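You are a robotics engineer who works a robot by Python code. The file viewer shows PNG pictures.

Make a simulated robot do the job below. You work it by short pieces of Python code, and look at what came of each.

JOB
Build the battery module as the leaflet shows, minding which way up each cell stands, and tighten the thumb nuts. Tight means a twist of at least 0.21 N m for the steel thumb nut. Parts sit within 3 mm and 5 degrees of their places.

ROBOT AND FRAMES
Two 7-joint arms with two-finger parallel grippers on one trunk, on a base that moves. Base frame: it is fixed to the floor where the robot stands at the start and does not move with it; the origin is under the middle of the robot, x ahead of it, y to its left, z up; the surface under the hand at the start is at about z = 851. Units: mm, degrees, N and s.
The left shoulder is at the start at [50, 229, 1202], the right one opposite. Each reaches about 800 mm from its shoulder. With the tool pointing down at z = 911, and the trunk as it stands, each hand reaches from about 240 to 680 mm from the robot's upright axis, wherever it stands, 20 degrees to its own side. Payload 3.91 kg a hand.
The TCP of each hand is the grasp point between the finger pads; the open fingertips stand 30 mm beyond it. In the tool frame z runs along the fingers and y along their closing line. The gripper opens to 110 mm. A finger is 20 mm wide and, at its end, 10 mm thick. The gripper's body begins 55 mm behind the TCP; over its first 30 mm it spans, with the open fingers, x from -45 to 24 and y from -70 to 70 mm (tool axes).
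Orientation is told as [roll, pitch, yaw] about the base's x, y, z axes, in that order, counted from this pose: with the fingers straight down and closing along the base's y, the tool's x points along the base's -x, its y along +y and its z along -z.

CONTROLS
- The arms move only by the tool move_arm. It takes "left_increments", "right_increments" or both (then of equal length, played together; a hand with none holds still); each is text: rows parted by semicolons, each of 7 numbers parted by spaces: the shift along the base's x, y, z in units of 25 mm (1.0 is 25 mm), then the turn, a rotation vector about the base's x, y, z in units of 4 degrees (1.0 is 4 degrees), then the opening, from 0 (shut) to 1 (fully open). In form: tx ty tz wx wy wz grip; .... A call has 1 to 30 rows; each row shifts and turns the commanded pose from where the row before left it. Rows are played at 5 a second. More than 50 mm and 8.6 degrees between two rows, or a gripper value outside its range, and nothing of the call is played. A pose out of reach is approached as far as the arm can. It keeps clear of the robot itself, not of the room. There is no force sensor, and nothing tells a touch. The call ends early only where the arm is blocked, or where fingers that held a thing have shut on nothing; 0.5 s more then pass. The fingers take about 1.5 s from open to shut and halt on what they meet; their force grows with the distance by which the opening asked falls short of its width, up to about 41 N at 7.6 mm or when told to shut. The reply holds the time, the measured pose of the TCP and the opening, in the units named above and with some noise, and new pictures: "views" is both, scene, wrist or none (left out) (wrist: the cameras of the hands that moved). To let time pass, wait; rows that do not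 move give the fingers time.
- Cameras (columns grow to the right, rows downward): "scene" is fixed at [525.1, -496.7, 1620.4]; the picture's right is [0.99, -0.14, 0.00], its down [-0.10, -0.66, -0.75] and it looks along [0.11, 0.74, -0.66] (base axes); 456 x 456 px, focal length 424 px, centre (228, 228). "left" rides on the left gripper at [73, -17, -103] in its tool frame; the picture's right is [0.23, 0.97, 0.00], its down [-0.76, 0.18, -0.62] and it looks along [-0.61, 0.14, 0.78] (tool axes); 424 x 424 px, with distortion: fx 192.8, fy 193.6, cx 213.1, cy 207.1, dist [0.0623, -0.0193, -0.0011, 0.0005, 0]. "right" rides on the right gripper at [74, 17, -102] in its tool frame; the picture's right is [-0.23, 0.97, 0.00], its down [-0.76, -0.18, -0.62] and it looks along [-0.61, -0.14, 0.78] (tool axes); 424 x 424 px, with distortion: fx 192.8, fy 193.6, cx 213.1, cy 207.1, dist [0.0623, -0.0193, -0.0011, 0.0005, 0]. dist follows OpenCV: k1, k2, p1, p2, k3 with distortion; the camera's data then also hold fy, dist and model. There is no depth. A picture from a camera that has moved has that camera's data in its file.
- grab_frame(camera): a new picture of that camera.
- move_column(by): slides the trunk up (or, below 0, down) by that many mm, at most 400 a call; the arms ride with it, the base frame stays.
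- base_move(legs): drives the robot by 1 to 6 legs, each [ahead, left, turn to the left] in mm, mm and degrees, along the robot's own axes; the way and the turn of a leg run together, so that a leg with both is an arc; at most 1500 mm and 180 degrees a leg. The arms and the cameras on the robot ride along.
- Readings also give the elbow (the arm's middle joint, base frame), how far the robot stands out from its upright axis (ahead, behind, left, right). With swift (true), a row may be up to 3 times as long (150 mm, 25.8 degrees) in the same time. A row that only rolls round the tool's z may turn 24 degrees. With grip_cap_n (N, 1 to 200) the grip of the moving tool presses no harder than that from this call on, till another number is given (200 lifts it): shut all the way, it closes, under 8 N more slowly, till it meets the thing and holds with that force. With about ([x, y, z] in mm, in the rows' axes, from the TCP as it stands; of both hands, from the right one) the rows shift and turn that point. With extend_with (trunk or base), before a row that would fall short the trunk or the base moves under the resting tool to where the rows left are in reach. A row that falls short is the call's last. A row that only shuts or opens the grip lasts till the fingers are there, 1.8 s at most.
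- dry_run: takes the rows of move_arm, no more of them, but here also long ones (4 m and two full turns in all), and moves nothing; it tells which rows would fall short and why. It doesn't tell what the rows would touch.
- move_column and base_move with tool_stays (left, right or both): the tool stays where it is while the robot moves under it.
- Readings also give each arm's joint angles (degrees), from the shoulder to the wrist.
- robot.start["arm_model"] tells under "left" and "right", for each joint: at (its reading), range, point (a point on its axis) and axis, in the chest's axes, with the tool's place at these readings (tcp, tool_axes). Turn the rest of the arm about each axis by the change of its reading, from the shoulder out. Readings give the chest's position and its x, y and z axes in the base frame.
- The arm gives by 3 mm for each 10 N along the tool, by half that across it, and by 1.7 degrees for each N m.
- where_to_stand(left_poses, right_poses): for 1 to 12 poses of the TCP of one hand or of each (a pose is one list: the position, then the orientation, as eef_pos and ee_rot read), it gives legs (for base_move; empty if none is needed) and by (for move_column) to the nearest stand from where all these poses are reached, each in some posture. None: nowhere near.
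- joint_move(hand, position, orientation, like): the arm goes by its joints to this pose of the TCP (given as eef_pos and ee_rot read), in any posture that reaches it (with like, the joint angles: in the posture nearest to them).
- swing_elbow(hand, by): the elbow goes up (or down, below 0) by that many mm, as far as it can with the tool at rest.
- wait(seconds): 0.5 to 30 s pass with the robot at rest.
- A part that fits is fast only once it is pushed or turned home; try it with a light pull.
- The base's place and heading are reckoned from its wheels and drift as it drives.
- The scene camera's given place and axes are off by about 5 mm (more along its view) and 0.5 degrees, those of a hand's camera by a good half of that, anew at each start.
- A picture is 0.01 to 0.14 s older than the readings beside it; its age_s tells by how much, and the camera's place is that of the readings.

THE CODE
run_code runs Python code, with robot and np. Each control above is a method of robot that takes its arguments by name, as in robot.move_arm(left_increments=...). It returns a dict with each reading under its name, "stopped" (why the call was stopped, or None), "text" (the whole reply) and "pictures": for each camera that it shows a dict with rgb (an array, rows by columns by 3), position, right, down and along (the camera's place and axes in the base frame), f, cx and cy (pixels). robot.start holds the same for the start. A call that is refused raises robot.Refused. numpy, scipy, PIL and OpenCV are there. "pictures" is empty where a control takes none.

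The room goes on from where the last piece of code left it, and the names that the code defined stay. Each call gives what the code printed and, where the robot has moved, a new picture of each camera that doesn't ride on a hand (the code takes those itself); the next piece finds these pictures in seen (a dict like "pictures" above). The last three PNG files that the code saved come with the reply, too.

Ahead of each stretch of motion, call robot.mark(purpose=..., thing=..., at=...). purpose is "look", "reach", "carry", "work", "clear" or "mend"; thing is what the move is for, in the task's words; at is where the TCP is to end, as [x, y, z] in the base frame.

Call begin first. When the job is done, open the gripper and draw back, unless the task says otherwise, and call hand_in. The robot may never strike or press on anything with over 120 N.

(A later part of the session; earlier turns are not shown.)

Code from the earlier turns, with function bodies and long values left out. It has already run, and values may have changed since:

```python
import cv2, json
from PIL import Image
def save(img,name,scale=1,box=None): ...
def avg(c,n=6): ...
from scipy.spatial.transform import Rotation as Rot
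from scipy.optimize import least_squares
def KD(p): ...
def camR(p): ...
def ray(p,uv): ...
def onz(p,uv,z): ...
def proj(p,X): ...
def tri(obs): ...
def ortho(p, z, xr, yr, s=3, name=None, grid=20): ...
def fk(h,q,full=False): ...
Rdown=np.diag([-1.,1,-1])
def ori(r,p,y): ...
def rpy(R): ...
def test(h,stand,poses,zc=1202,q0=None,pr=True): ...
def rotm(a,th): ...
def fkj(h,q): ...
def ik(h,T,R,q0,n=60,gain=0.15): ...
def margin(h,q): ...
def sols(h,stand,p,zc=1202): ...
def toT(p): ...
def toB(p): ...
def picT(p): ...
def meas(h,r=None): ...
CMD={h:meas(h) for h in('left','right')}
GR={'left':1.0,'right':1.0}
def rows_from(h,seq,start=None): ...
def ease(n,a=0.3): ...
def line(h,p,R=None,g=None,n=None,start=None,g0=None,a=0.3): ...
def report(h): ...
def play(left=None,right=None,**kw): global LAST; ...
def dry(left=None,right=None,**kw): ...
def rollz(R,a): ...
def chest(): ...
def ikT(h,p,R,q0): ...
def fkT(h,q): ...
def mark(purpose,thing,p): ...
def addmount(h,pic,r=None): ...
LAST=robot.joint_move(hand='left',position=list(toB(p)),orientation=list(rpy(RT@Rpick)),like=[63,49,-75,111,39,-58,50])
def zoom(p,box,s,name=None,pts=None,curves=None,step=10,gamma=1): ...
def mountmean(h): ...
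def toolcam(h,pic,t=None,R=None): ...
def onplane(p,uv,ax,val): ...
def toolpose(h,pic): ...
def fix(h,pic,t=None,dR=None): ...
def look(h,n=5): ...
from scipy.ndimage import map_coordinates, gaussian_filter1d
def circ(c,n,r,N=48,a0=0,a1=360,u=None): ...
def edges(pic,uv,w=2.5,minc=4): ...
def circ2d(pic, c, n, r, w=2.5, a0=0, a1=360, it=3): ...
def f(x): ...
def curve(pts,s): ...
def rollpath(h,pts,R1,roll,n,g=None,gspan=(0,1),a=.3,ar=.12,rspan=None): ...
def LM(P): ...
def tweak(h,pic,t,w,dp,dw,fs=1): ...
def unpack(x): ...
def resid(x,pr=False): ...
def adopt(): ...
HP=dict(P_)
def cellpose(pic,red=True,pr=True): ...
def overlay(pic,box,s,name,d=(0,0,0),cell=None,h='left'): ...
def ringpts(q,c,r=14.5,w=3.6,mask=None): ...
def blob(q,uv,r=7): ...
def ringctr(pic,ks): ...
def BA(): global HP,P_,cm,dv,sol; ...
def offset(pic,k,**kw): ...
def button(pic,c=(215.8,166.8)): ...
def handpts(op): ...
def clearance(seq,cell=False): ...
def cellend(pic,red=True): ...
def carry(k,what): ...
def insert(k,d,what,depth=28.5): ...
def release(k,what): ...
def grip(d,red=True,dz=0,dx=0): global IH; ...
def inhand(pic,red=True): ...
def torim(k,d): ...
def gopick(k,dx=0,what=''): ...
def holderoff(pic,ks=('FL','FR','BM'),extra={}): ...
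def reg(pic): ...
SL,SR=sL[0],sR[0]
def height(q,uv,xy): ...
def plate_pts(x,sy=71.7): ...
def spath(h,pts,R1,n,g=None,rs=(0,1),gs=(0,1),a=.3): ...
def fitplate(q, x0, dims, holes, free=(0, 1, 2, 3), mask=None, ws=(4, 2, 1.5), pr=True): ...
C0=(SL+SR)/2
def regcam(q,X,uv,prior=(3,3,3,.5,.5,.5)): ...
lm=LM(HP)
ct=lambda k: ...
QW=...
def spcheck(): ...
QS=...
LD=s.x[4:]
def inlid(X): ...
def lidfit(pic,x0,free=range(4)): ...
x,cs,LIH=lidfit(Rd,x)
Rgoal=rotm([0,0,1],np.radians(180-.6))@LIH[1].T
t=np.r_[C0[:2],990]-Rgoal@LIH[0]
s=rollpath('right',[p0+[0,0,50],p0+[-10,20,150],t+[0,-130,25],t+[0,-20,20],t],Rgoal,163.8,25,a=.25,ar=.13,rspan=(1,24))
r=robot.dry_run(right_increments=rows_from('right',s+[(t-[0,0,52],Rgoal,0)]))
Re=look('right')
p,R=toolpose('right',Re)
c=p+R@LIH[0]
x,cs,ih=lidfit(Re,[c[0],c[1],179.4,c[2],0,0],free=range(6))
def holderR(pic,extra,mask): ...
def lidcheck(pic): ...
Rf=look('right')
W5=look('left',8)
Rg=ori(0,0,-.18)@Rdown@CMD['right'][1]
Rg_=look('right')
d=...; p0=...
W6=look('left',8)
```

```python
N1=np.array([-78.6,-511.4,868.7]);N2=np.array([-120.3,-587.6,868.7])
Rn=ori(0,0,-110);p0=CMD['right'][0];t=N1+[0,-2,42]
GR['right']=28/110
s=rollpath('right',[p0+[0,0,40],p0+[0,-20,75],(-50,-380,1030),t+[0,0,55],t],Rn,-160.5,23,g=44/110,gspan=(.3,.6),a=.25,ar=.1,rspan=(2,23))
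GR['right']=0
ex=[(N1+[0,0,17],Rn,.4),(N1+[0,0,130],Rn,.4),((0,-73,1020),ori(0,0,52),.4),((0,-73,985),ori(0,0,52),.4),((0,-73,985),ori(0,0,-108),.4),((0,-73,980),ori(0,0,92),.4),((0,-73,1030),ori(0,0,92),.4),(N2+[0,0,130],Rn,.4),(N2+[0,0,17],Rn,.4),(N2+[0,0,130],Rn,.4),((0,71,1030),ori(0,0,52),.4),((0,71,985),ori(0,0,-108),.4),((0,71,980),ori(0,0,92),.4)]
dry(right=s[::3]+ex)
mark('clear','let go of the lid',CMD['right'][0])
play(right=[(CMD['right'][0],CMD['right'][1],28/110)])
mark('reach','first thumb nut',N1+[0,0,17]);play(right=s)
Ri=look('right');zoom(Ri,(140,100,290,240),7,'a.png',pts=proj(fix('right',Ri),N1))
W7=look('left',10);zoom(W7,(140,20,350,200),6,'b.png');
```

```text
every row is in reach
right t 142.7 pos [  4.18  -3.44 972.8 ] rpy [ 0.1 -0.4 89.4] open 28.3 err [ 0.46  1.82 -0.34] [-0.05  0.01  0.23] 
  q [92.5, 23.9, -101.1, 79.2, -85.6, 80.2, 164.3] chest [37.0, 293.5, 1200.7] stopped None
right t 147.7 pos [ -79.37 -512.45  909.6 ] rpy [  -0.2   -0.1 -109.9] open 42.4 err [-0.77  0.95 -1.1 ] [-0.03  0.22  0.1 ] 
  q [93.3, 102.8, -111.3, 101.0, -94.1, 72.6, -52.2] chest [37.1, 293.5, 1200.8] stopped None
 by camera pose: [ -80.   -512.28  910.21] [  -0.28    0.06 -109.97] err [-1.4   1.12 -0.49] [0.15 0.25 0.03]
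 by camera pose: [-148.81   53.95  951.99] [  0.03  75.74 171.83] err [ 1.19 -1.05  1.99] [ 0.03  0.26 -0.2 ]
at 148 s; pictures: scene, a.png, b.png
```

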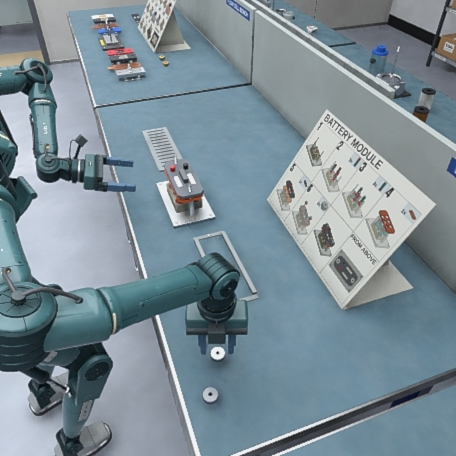

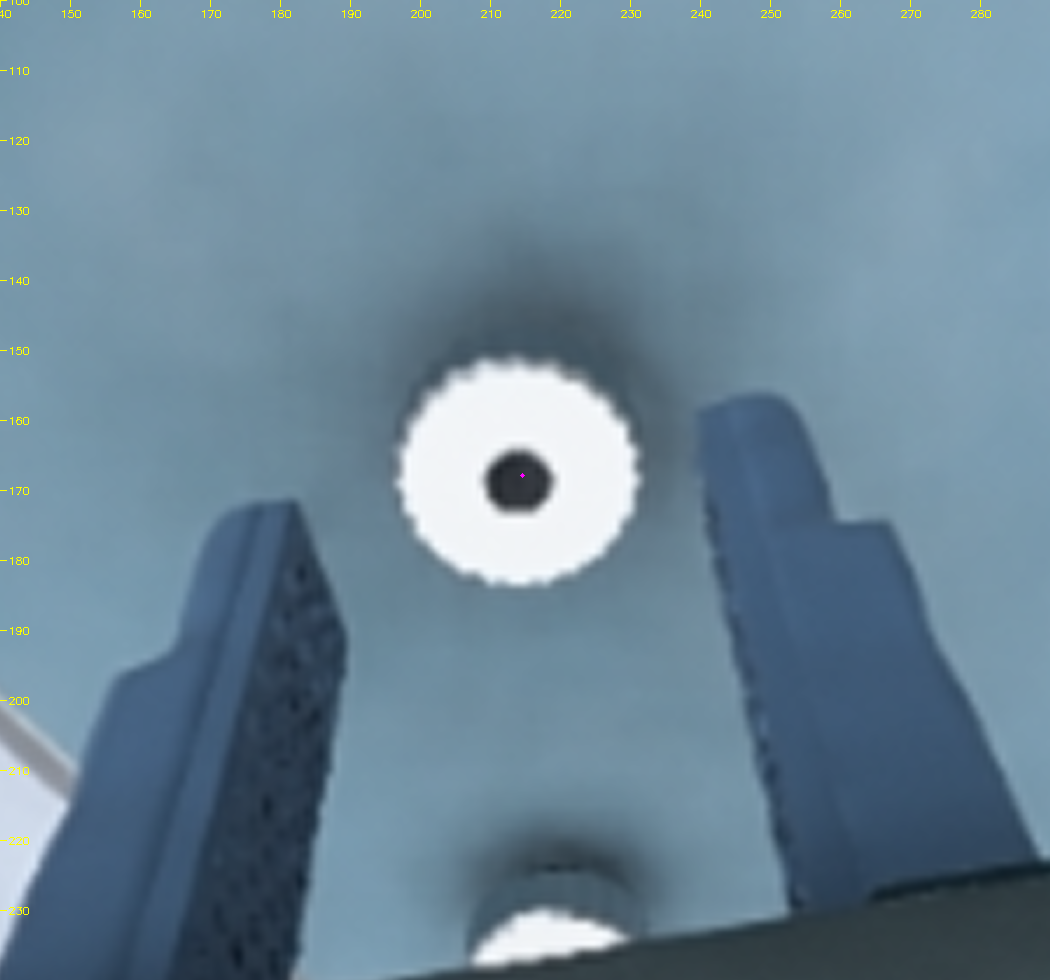

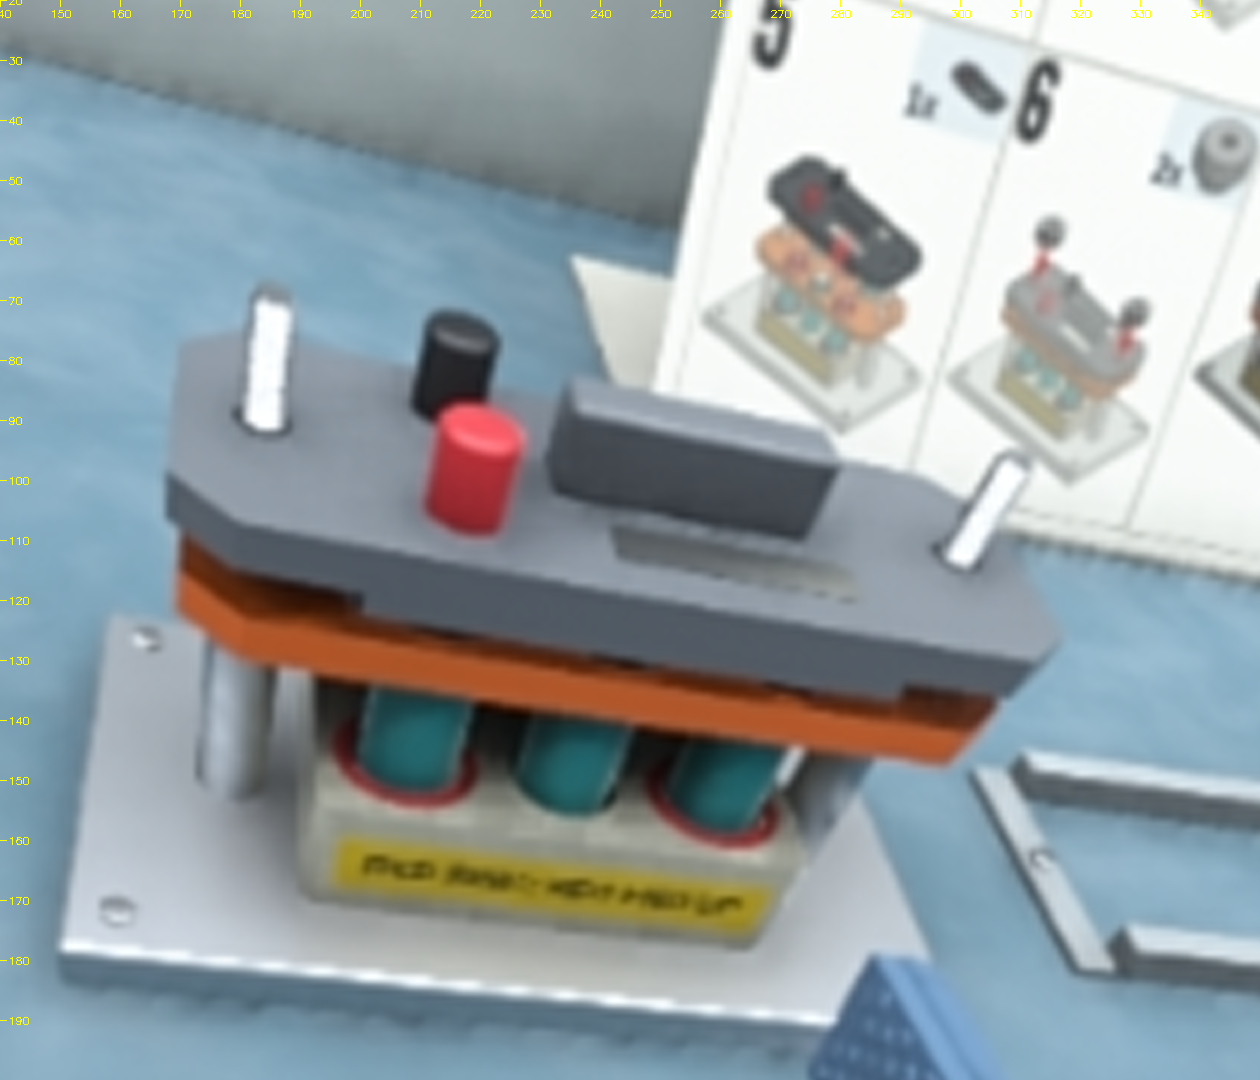

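```python
def nutfit(pic,X0,z=None,r=None):
    q=fix('right',pic);X=np.array(X0,float);p,R=toolpose('right',pic);rr=r or 14.7
    for w in(5,2.5,1.5):
        c=circ2d(q,X,R[:,2],rr,w);dist=np.linalg.norm(X-q['position'])
        if r: X=q['position']+ray(q,c[0])[0]*dist/c[1]
        else:
            X=onz(q,c[0],z)[0];rr*=c[1]*np.linalg.norm(X-q['position'])/dist
    h=circ2d(q,X,R[:,2],4.1,1.5)
    print(' nut',X,'r',round(rr,2),'rms',round(c[2],2),'in tool',R.T@(X-p),'hole',None if h is None else (R.T@(onz(q,h[0],X[2])[0]-p),round(h[1]*4.1,2)));return X,rr
X,rr=nutfit(Ri,N1,868.7);p,R=toolpose('right',Ri)
play(right=line('right',CMD['right'][0]+(X+[0,0,19.5]-p),n=4))
Rj=look('right');X2,rr2=nutfit(Rj,X,868.7)
print(tri([(fix('right',Ri),proj(fix('right',Ri),X)[0]),(fix('right',Rj),proj(fix('right',Rj),X2)[0]),(QS,(217.3,352.4))]))
zoom(Rj,(170,140,270,230),10,'a.png',gamma=.7);
```

```text
nut [ -79.4  -511.82  868.7 ] r 14.01 rms 0.13 in tool [ 0.6   0.61 41.51] hole (array([ 0.39,  0.59, 41.51]), np.float64(3.96))
right t 148.8 pos [ -79.85 -510.81  888.8 ] rpy [  -0.2    0.1 -110. ] open 42.4 err [-1.85  2.13  0.11] [0.16 0.15 0.  ] 
  q [91.4, 101.2, -113.9, 99.8, -94.1, 68.0, -51.5] chest [37.1, 293.5, 1200.8] stopped None
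 by camera pose: [ -80.57 -511.03  889.02] [  -0.2     0.11 -110.03] err [-2.56  1.91  0.33] [ 0.17  0.15 -0.03]
 nut [ -79.74 -512.43  868.7 ] r 13.95 rms 0.18 in tool [-1.07  1.33 20.31] hole (array([-1.04,  1.37, 20.31]), np.float64(3.95))
(array([ -78.95, -511.64,  869.94]), [array([0.34, 0.27]), array([ 0.32, -0.39]), array([-0.26, -0.04])])
at 149 s; pictures: scene, a.png
```

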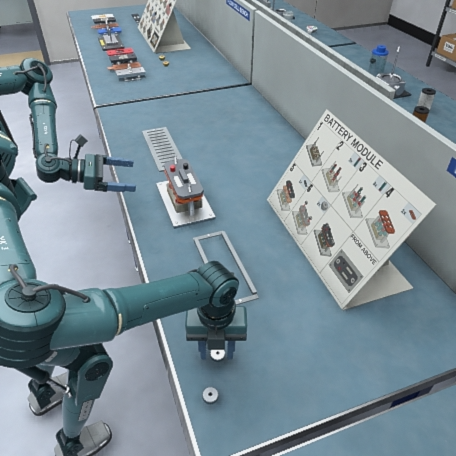

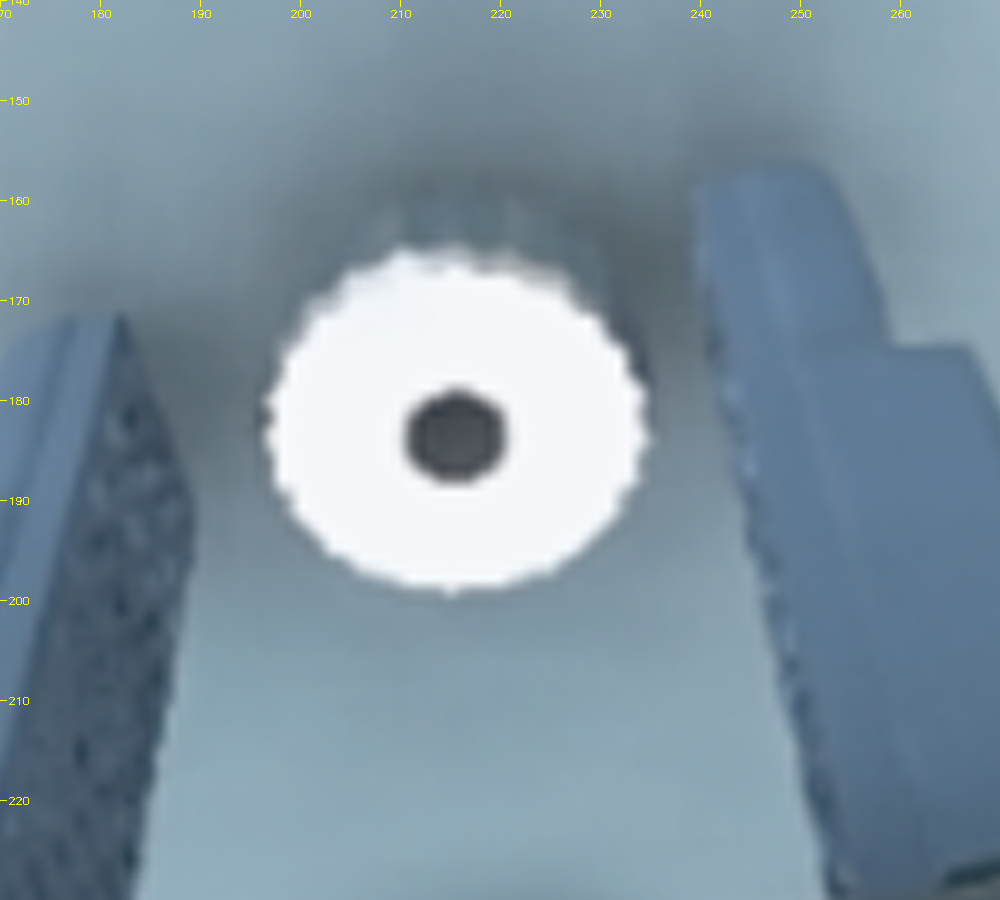

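```python
p,R=toolpose('right',Rj);pn=CMD['right'][0]+np.r_[(X2-p)[:2],-.5]
play(right=[(pn,Rn,37/110),(pn,Rn,0)])
Rk=look('right');X,_=nutfit(Rk,X2,868.7);p,R=toolpose('right',Rk);NIH=R.T@(X-p)
assert 24<LAST['right_opening']<30
Rst=ori(0,0,55);t=np.array([SL[0]+1,SL[1]-1,1018.]);p0=CMD['right'][0]
s=rollpath('right',[p0+[0,0,50],p0+[5,20,160],t+[-10,-180,25],t+[0,-20,20],t],Rst,-165,24,a=.25,ar=.12,rspan=(1,24))
mark('carry','first thumb nut onto the left stud',(SL[0],SL[1],995));play(right=s)
Rm=look('right');p,R=toolpose('right',Rm);X,_=nutfit(Rm,p+R@NIH,(p+R@NIH)[2])
zoom(Rm,(90,60,330,250),5.5,'a.png',pts=proj(fix('right',Rm),[SL,SR]+[lm[k] for k in('pFL','pBL','pBR','pFR')]))
W8=look('left',10);zoom(W8,(140,0,240,120),9,'b.png',pts=proj(QW,[SL]));
```

```text
right t 149.5 pos [ -78.57 -513.94  888.4 ] rpy [  -0.2    0.1 -110. ] open 28.9 err [-1.39  0.39  0.21] [0.16 0.15 0.  ] 
  q [91.4, 101.1, -113.8, 99.4, -93.9, 68.0, -51.9] chest [37.0, 293.5, 1200.8] stopped None
 by camera pose: [ -78.08 -513.25  888.41] [  -0.24    0.05 -110.13] err [-0.9   1.09  0.23] [ 0.13  0.21 -0.12]
 nut [ -78.22 -512.67  868.7 ] r 13.79 rms 0.18 in tool [ 0.47 -0.25 19.72] hole (array([ 0.55, -0.27, 19.72]), np.float64(4.0))
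right t 154.6 pos [   2.85   70.73 1017.6 ] rpy [-0.1 -0.3 55. ] open 28.9 err [-0.87  0.96 -0.4 ] [ 0.19 -0.25 -0.  ] 
  q [92.7, 10.3, -93.6, 64.4, -86.4, 88.1, -162.1] chest [36.9, 293.7, 1201.4] stopped None
 by camera pose: [   3.1    72.42 1018.57] [-0.13 -0.33 55.  ] err [-0.61  2.64  0.57] [ 0.19 -0.3   0.  ]
 nut [  3.01  71.78 998.85] r 13.73 rms 0.17 in tool [ 0.69 -0.24 19.71] hole (array([ 0.58, -0.26, 19.71]), np.float64(4.08))
 by camera pose: [-148.81   53.84  952.1 ] [  0.03  75.75 171.83] err [ 1.19 -1.16  2.1 ] [ 0.03  0.25 -0.2 ]
at 155 s; pictures: scene, a.png, b.png
```

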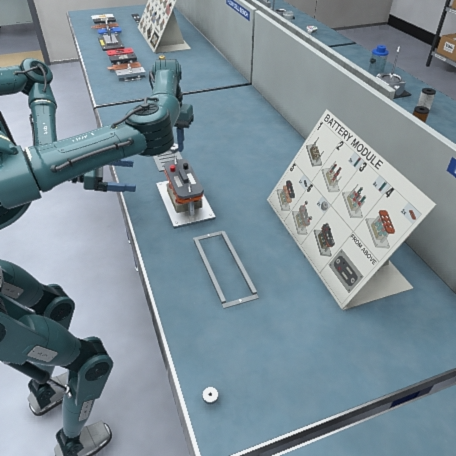

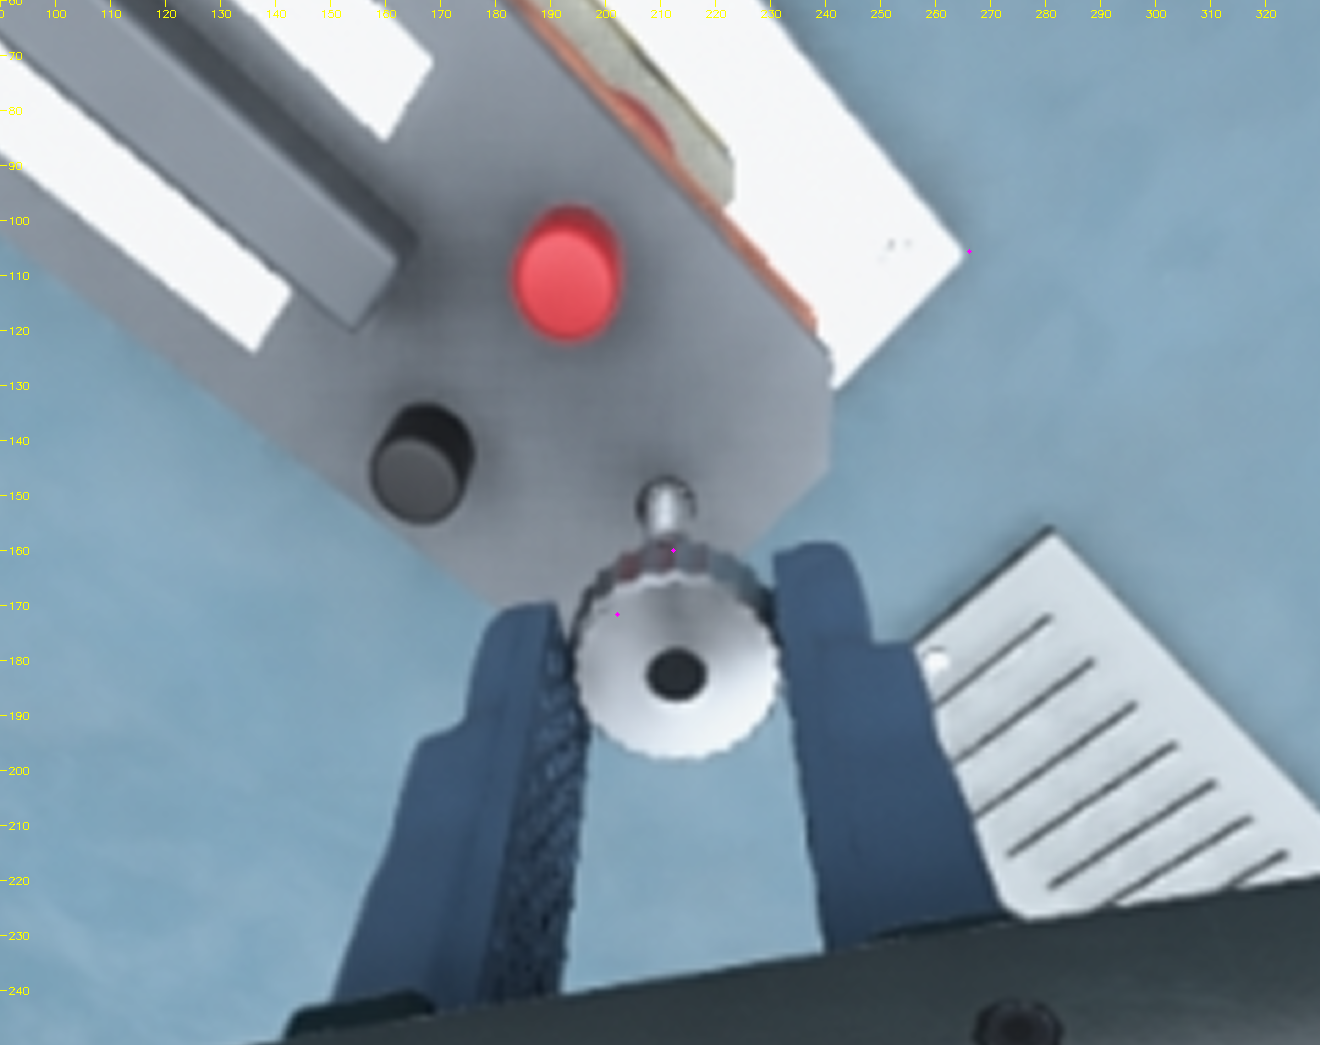

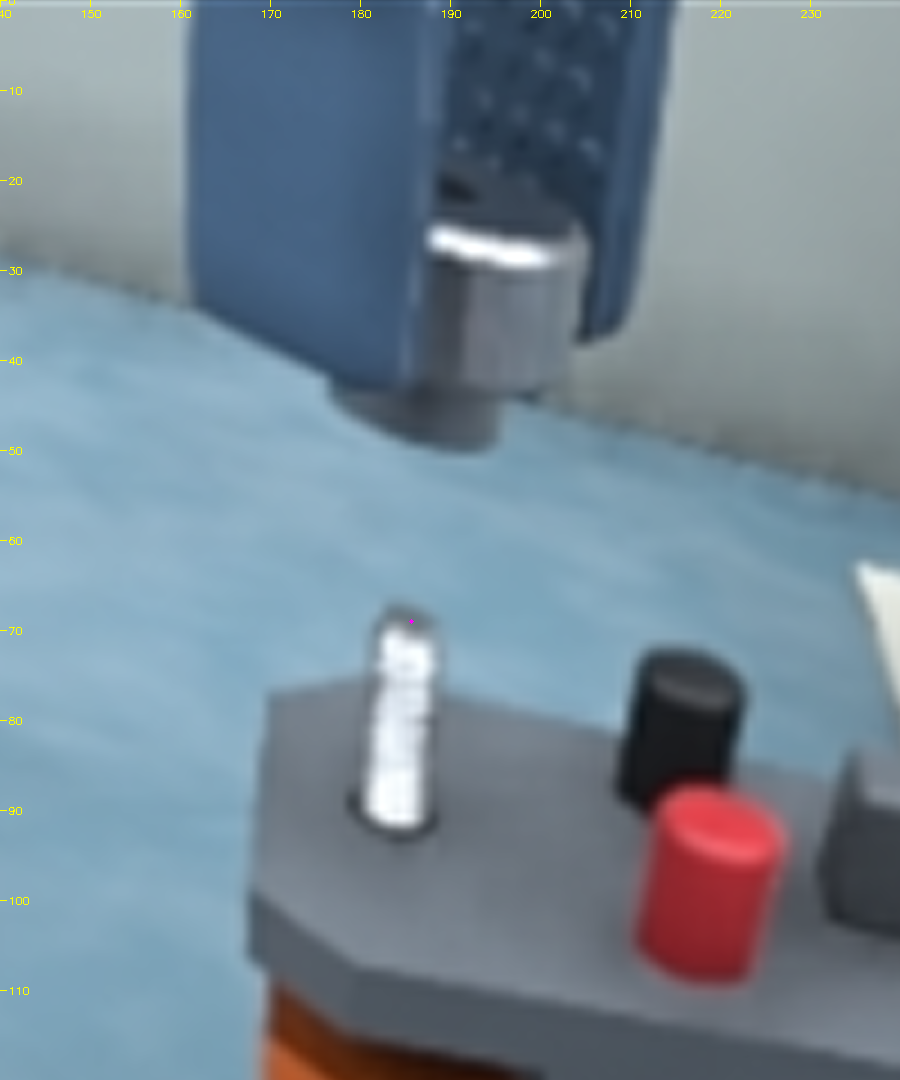

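```python
def segs(P,step=3):
    P=np.array(P,float);n=len(P)
    return [P[i]+np.linspace(.15,.85,max(4,int(np.linalg.norm(P[(i+1)%n]-P[i])/step)))[:,None]*(P[(i+1)%n]-P[i]) for i in range(n)]
LCURV=segs(plate_pts([0,0,0,0,*LD])[:8],4)+sum([segs([(s*12.8,-7.2,.7),(s*25.3,-7.2,.7),(s*25.3,42.8,.7),(s*12.8,42.8,.7)]) for s in(1,-1)],[])+[circ((19,-36.2,13.5),(0,0,1),6.8,24),circ((-19,-36.2,13.5),(0,0,1),6.8,24)]
NMASK=np.zeros((424,424),np.uint8)
for poly in([(168,166),(192,160),(203,152),(228,152),(255,152),(295,230),(135,248)],[(0,262),(150,240),(320,214),(424,196),(424,424),(0,424)]):cv2.fillPoly(NMASK,[np.int32(poly)],1)
def lidpose(pic,show=None):
    q=fix('right',pic);x=np.array([C0[0],C0[1],179.3,942.3])
    W=lambda x,P:np.array(P,float)@rotm([0,0,1],np.radians(x[2])).T+x[[0,1,3]]
    for w in(4,2.5,1.5):
        D=[]
        for P in LCURV:
            uv=proj(q,W(x,P));E,N,ok=edges(q,uv,w,6);ok&=map_coordinates(NMASK,[uv[:,1],uv[:,0]],order=0)==0
            if ok.any():D.append((P[ok],E[ok],N[ok]))
        P,E,N=[np.concatenate(v) for v in zip(*D)]
        s=least_squares(lambda x:np.r_[((proj(q,W(x,P))-E)*N).sum(1),(x[2]-179.3)*2],x,loss='cauchy',f_scale=.4);x=s.x
    print(' lid',x,len(P),np.median(np.abs(s.fun)).round(2))
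    if show:zoom(pic,(60,0,360,250),4.5,show,curves=[c for c in[proj(q,W(x,P)) for P in LCURV+[circ((0,sy,0),(0,0,1),5) for sy in(71.8,-71.8)]] if c.min()>-500])
    return {'L':W(x,(0,-71.8,0)),'R':W(x,(0,71.8,0))}
H=lidpose(Rm,'a.png');print(H,'nut',X)
q=fix('right',Rm)
cs=[proj(q,circ(H['L']+[0,0,z],(0,0,1),r)) for z,r in((0,5),(0,4),(20,4))]
Image.fromarray(np.hstack([zoom(Rm,(198,140,226,168),25,curves=cs,step=5),zoom(Rm,(198,140,226,168),25,step=5)])).save('b.png')
cs=[proj(QW,circ(X+[0,0,z],(0,0,1),r)) for z,r in((0,14),(-11,14),(-16,8.5))]+[proj(QW,circ(SL+[0,0,z],(0,0,1),4)) for z in(-1,-20)]
zoom(W8,(160,10,220,100),11,'c.png',curves=cs);
```

```text
lid [  4.08  -1.41 179.1  943.28] 189 0.19
{'L': array([  5.2 ,  70.38, 943.28]), 'R': array([  2.96, -73.21, 943.28])} nut [  3.01  71.78 998.85]
at 155 s; pictures: a.png, b.png, c.png
```

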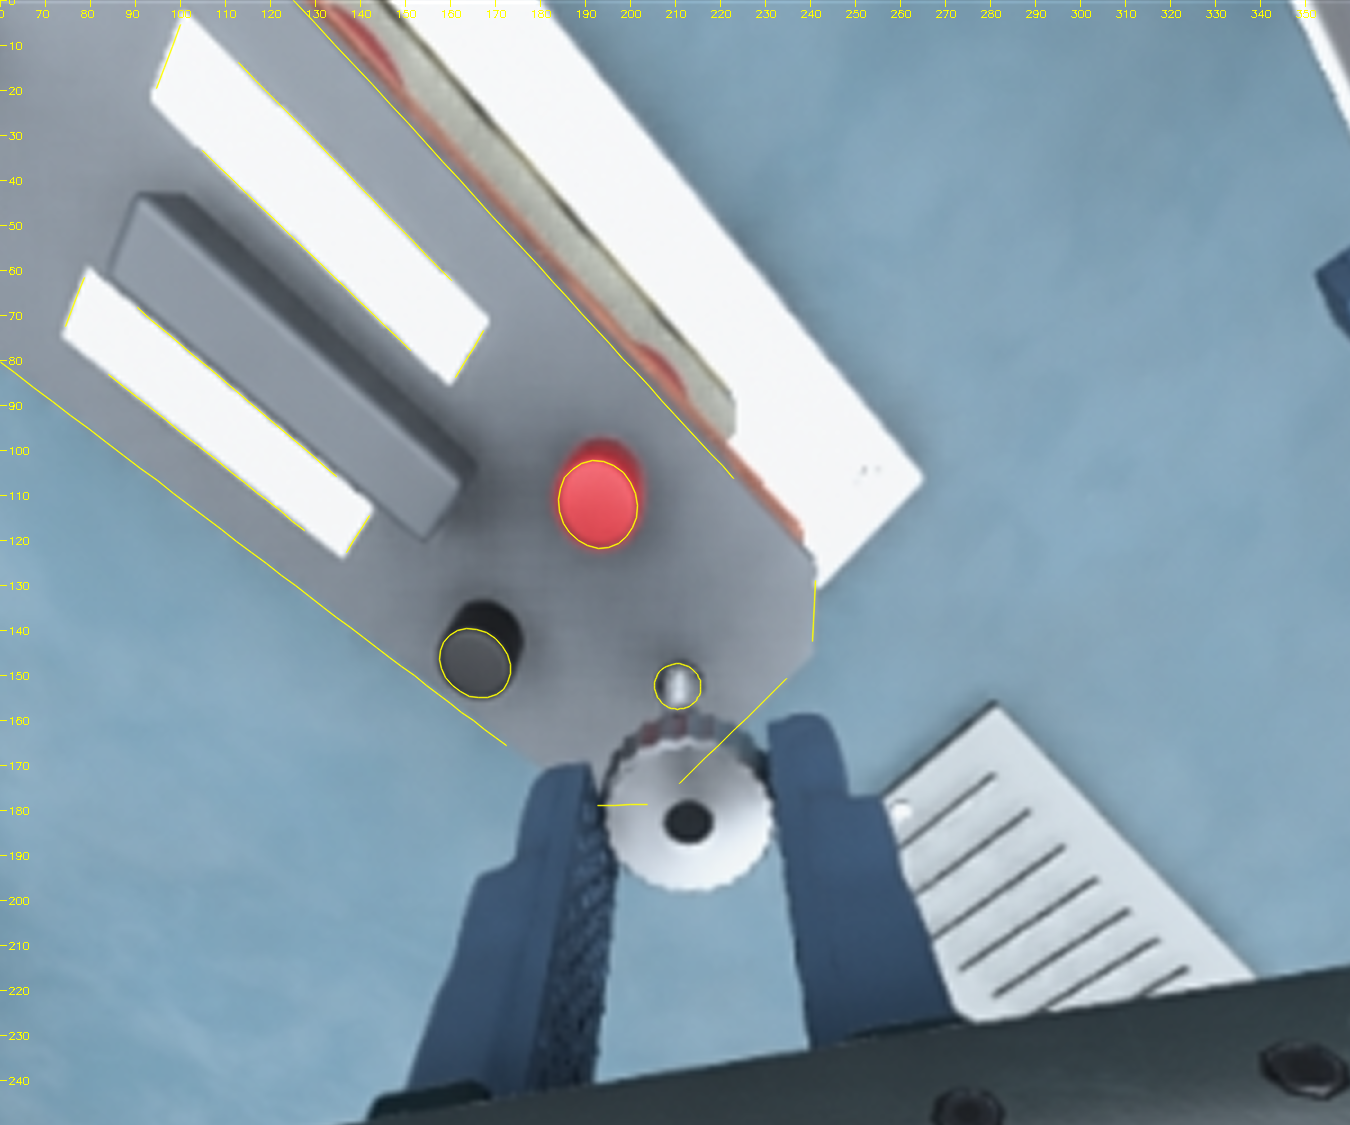

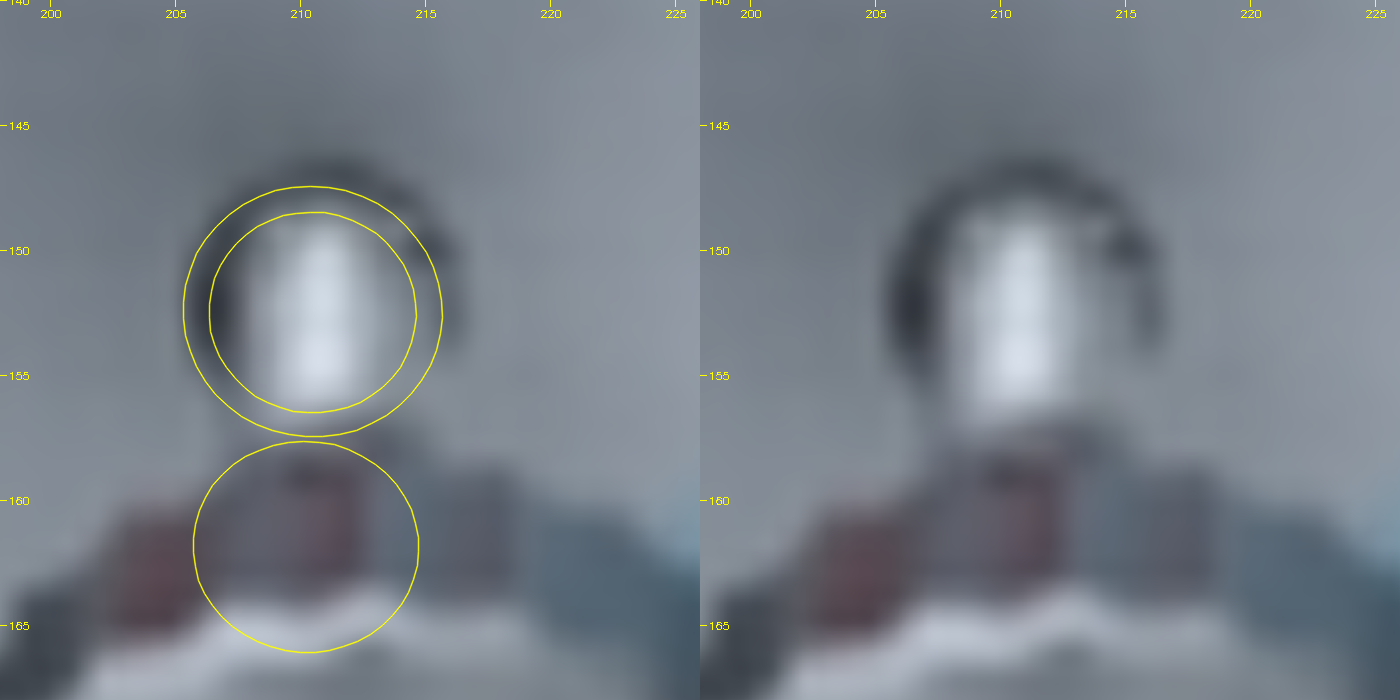

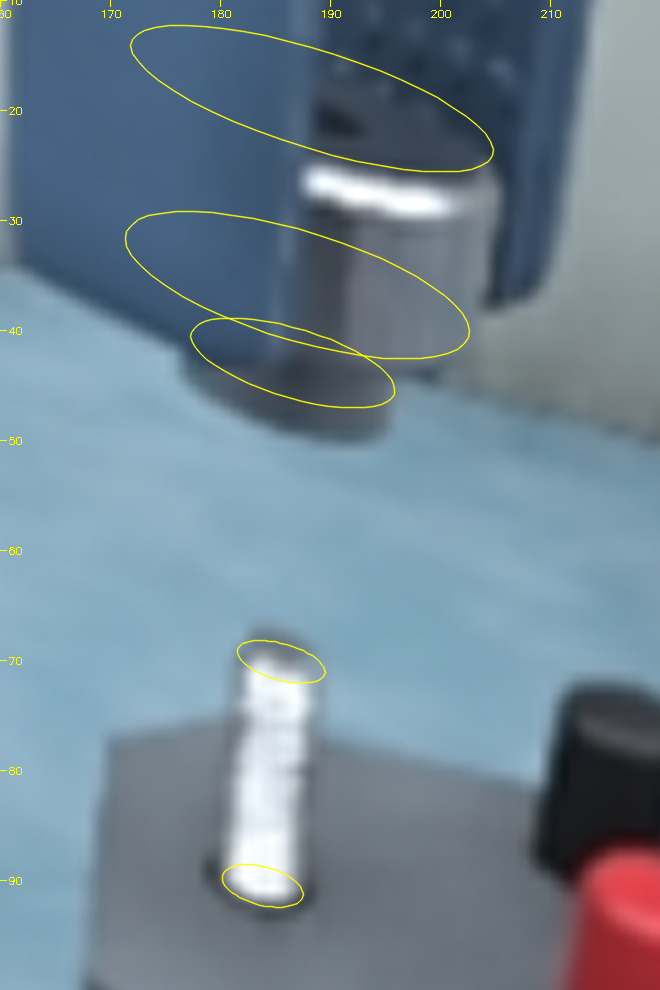

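```python
DS={'L':onz(q,(211.25,152),H['L'][2])[0]-H['L']};print(DS)
NIH=np.array([.56,-.26,19.7])
def nutcheck(k,held=True,box=(160,40,220,105)):
    pic=look('right');p,R=toolpose('right',pic);S=lidpose(pic)[k]+DS[k]
    top=p+R@NIH;b=p+R@(NIH+[0,0,17.5]);d=np.r_[(b-S)[:2],b[2]-S[2]];print(' nut foot - stud (xy), height over lid',d)
    if held: nutfit(pic,top,top[2])
    w=look('left',8);Sx=SL if k=='L' else SR
    cs=[proj(QW,circ(np.r_[Sx[:2],942.3+d[2]],(0,0,1),9))+[-.6,0]]
    Image.fromarray(np.hstack([zoom(w,box,10,curves=cs),zoom(w,box,10),zoom(pic,(180,140,245,205),10)])).save('a.png');return pic,w,d
p,R=toolpose('right',Rm);S=H['L']+DS['L'];b=p+R@(NIH+[0,0,17.5]);d=b-S;print(d)
Rst=ori(-.1,.2,0)@Rdown@Rst
play(right=line('right',CMD['right'][0]+[-d[0],-d[1],22.5-d[2]],Rst,n=4))
pic,w,d=nutcheck('L')
```

```text
{'L': array([-0.9,  0.2,  0. ])}
[-1.12  1.36 38.09]
right t 155.7 pos [   5.65   69.02 1001.6 ] rpy [-0.1  0.2 54.8] open 28.9 err [ 0.82  0.6  -0.81] [-0.12 -0.17 -0.2 ] 
  q [91.3, 10.2, -94.3, 63.6, -87.1, 87.2, -162.6] chest [36.9, 293.7, 1201.4] stopped None
 by camera pose: [   6.46   70.8  1001.36] [-0.11  0.14 54.94] err [ 1.62  2.38 -1.05] [-0.08 -0.22 -0.06]
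 lid [  5.08  -0.34 179.14 941.13] 186 0.21
 nut foot - stud (xy), height over lid [ 1.09 -1.58 23.03]
 nut [  6.3   70.11 981.66] r 13.69 rms 0.19 in tool [ 0.61 -0.23 19.7 ] hole (array([ 0.56, -0.24, 19.7 ]), np.float64(4.05))
 by camera pose: [-148.78   53.96  952.1 ] [  0.01  75.75 171.83] err [ 1.22 -1.04  2.1 ] [ 0.03  0.25 -0.19]
at 156 s; pictures: scene, a.png
```

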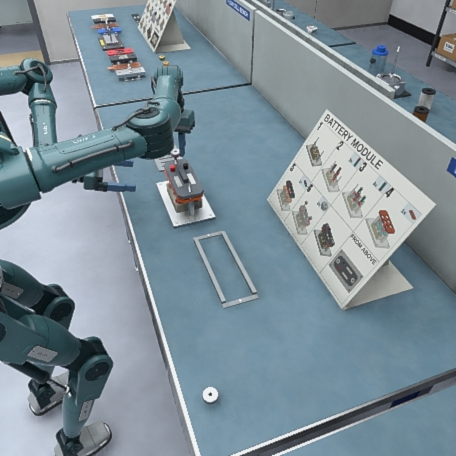

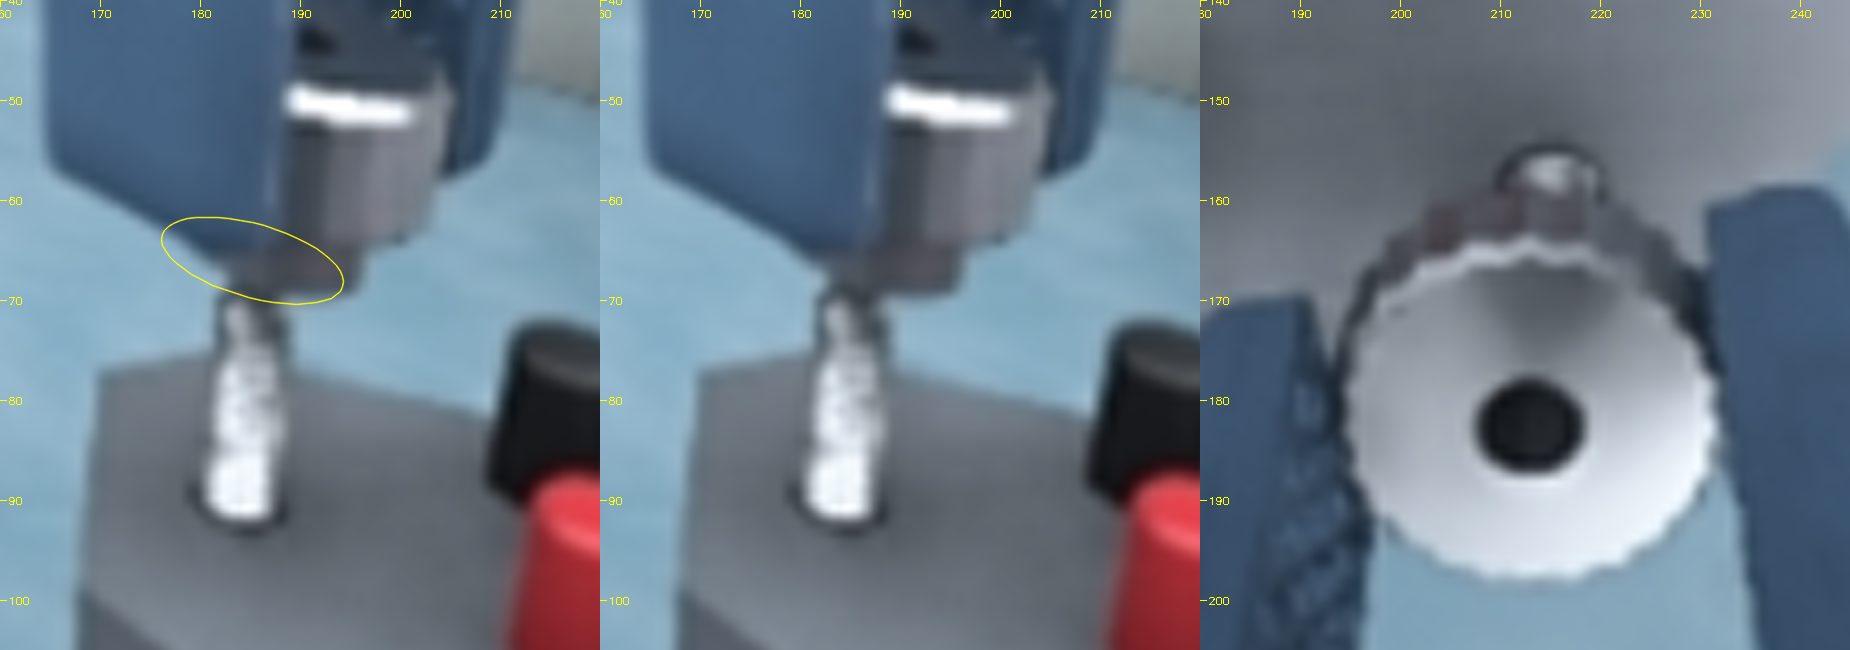

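```python
play(right=line('right',CMD['right'][0]+[-d[0]*.7,-d[1]*.7,-.7],n=2))
pic,w,d=nutcheck('L')
```

```text
right t 156.3 pos [   2.76   70.34 1000.7 ] rpy [-0.2  0.1 54.8] open 28.9 err [-1.3   0.82 -1.01] [-0.1  -0.31 -0.2 ] 
  q [91.3, 10.0, -94.3, 63.7, -87.1, 87.1, -162.3] chest [36.8, 293.8, 1201.4] stopped None
 by camera pose: [   4.99   72.55 1001.7 ] [-0.21  0.13 54.9 ] err [ 0.92  3.02 -0.02] [-0.13 -0.3  -0.1 ]
 lid [  1.67  -0.21 179.43 947.63] 118 0.28
 nut foot - stud (xy), height over lid [ 3.46  0.   16.87]
 nut [  4.84  71.85 982.  ] r 13.68 rms 0.18 in tool [ 0.61 -0.2  19.7 ] hole (array([ 0.57, -0.25, 19.7 ]), np.float64(4.06))
 by camera pose: [-148.75   54.06  952.11] [  0.03  75.76 171.85] err [ 1.25 -0.94  2.11] [ 0.03  0.24 -0.18]
at 156 s; pictures: scene, a.png
```

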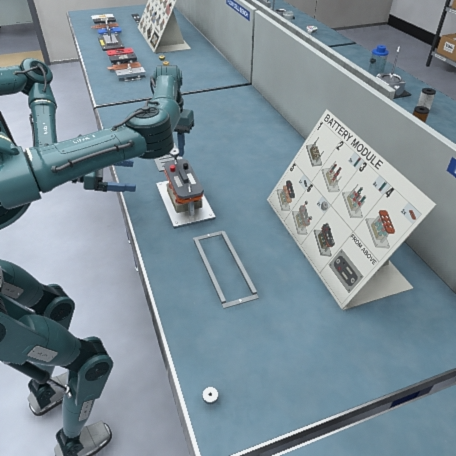

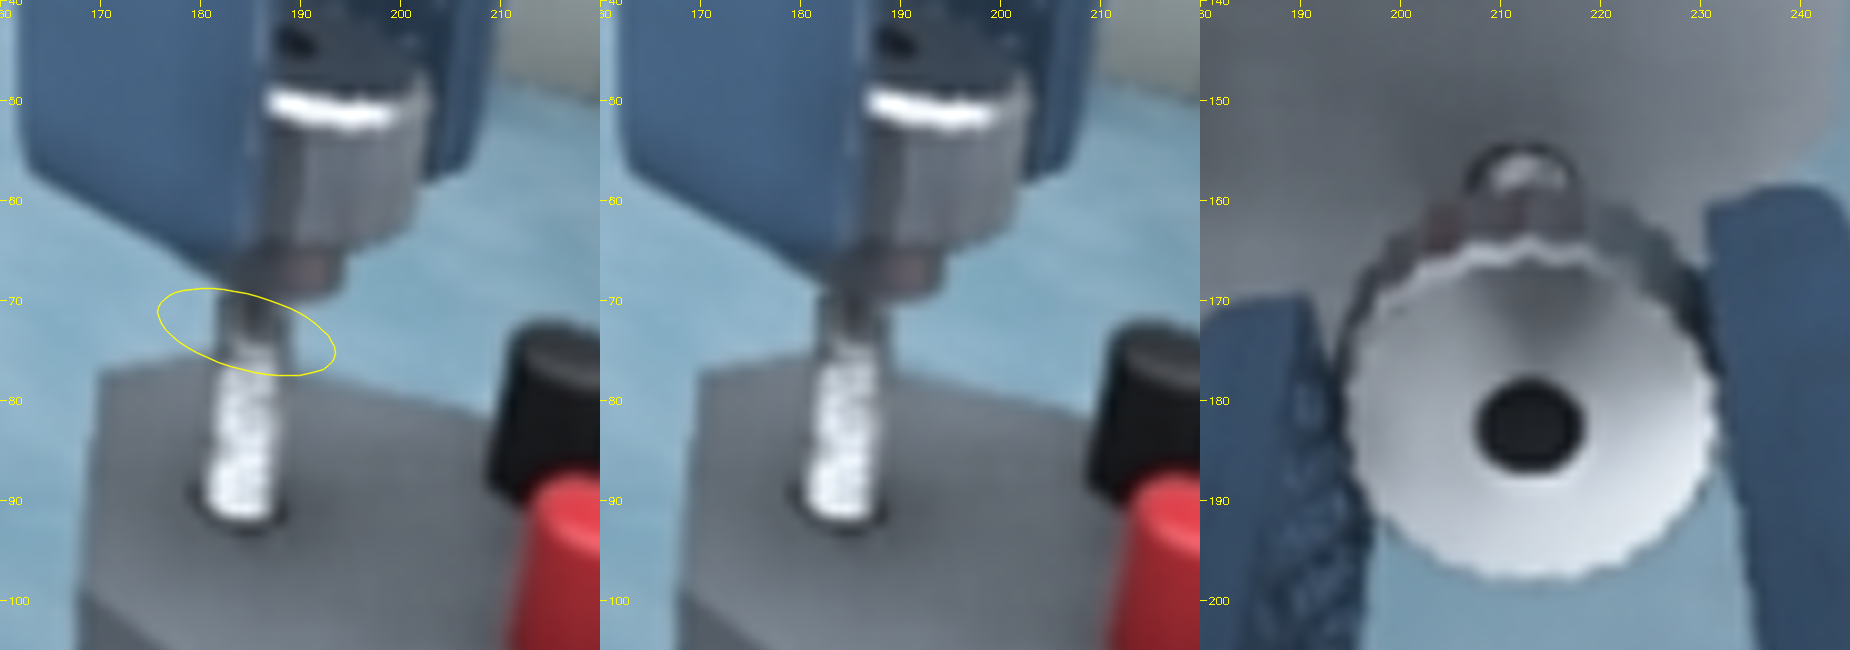

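```python
from scipy.ndimage import spline_filter
_SC={}
def edges(pic,uv,w=2.5,minc=4):
    key=id(pic['rgb'])
    if key not in _SC:
        _SC.clear();_SC[key]=(pic['rgb'],[spline_filter(pic['rgb'][...,c].astype(float),3) for c in range(3)])
    t=np.gradient(uv,axis=0);n=np.c_[t[:,1],-t[:,0]];n/=np.linalg.norm(n,axis=1,keepdims=True)+1e-9
    s=np.arange(-w,w+.01,.1);P=uv[:,None,:]+s[None,:,None]*n[:,None,:]
    prof=np.stack([map_coordinates(ch,[P[...,1],P[...,0]],order=3,mode='mirror',prefilter=False) for ch in _SC[key][1]],-1)
    g=np.linalg.norm(np.gradient(prof,axis=1),axis=2)*10
    g=gaussian_filter1d(g,3,axis=1,mode='nearest');i=g.argmax(1)
    ok=(i>1)&(i<len(s)-2)&(g.max(1)>minc)&(uv.min(1)>1)&(uv.max(1)<pic['rgb'].shape[0]-2)
    return (uv+s[i][:,None]*n),n,ok
def lidpose(pic,show=None):
    q=fix('right',pic);best=None
    W=lambda x,P:np.array(P,float)@rotm([0,0,1],np.radians(x[2])).T+x[[0,1,3]]
    for dx,dy in((0,0),(2.5,0),(2.5,2.5),(0,2.5),(1,-2)):
        x=np.array([C0[0]+dx,C0[1]+dy,179.2,942.3])
        for w in(4,3,2,1.5):
            D=[]
            for P in LCURV:
                uv=proj(q,W(x,P));E,N,ok=edges(q,uv,w,6);ok&=map_coordinates(NMASK,[uv[:,1],uv[:,0]],order=0)==0
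                if ok.any():D.append((P[ok],E[ok],N[ok]))
            P,E,N=[np.concatenate(v) for v in zip(*D)]
            s=least_squares(lambda x:np.r_[((proj(q,W(x,P))-E)*N).sum(1),(x[2]-179.2)*2],x,loss='cauchy',f_scale=.4);x=s.x
        sc=(np.abs(s.fun)<.4).sum()
        if best is None or sc>best[0]:best=(sc,x,len(P))
    x=best[1];print(' lid',x,best[0],best[2])
    if show:zoom(pic,(60,0,360,250),4.5,show,curves=[c for c in[proj(q,W(x,P)) for P in LCURV+[circ((0,sy,0),(0,0,1),5) for sy in(71.8,-71.8)]] if c.min()>-500])
    return {'L':W(x,(0,-71.8,0)),'R':W(x,(0,71.8,0))}
pic,w,d=nutcheck('L')
assert np.hypot(d[0],d[1])<.8
play(right=line('right',CMD['right'][0]+[-d[0]*.5,-d[1]*.5,-8],n=4))
pic,w,d=nutcheck('L')
```

```text
by camera pose: [   4.99   72.54 1001.7 ] [-0.21  0.13 54.9 ] err [ 0.93  3.02 -0.02] [-0.13 -0.3  -0.1 ]
 lid [  5.15  -0.64 179.07 941.7 ] 154 188
 nut foot - stud (xy), height over lid [-0.47  0.44 22.8 ]
 nut [  4.82  71.85 982.  ] r 13.68 rms 0.1 in tool [ 0.63 -0.18 19.7 ] hole (array([ 0.57, -0.24, 19.7 ]), np.float64(4.06))
 by camera pose: [-148.74   54.06  952.12] [  0.03  75.76 171.84] err [ 1.26 -0.94  2.12] [ 0.03  0.24 -0.18]
right t 157.3 pos [  4.23  69.52 994.5 ] rpy [-0.2  0.1 54.8] open 28.9 err [-0.08  0.22  0.79] [-0.1  -0.31 -0.2 ] 
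  q [90.6, 10.2, -94.6, 63.9, -87.6, 86.4, -162.3] chest [36.9, 293.8, 1201.4] stopped None
 by camera pose: [  4.58  71.73 993.61] [-0.2   0.04 54.97] err [ 0.28  2.43 -0.1 ] [-0.04 -0.34 -0.03]
 lid [  4.55  -0.21 179.13 941.27] 143 182
 nut foot - stud (xy), height over lid [-0.19 -0.75 15.14]
 nut [  4.45  71.05 973.91] r 13.71 rms 0.11 in tool [ 0.62 -0.22 19.7 ] hole (array([ 0.55, -0.19, 19.7 ]), np.float64(4.07))
 by camera pose: [-148.77   53.96  952.11] [  0.01  75.75 171.82] err [ 1.23 -1.04  2.11] [ 0.03  0.25 -0.19]
at 157 s; pictures: scene, a.png
```

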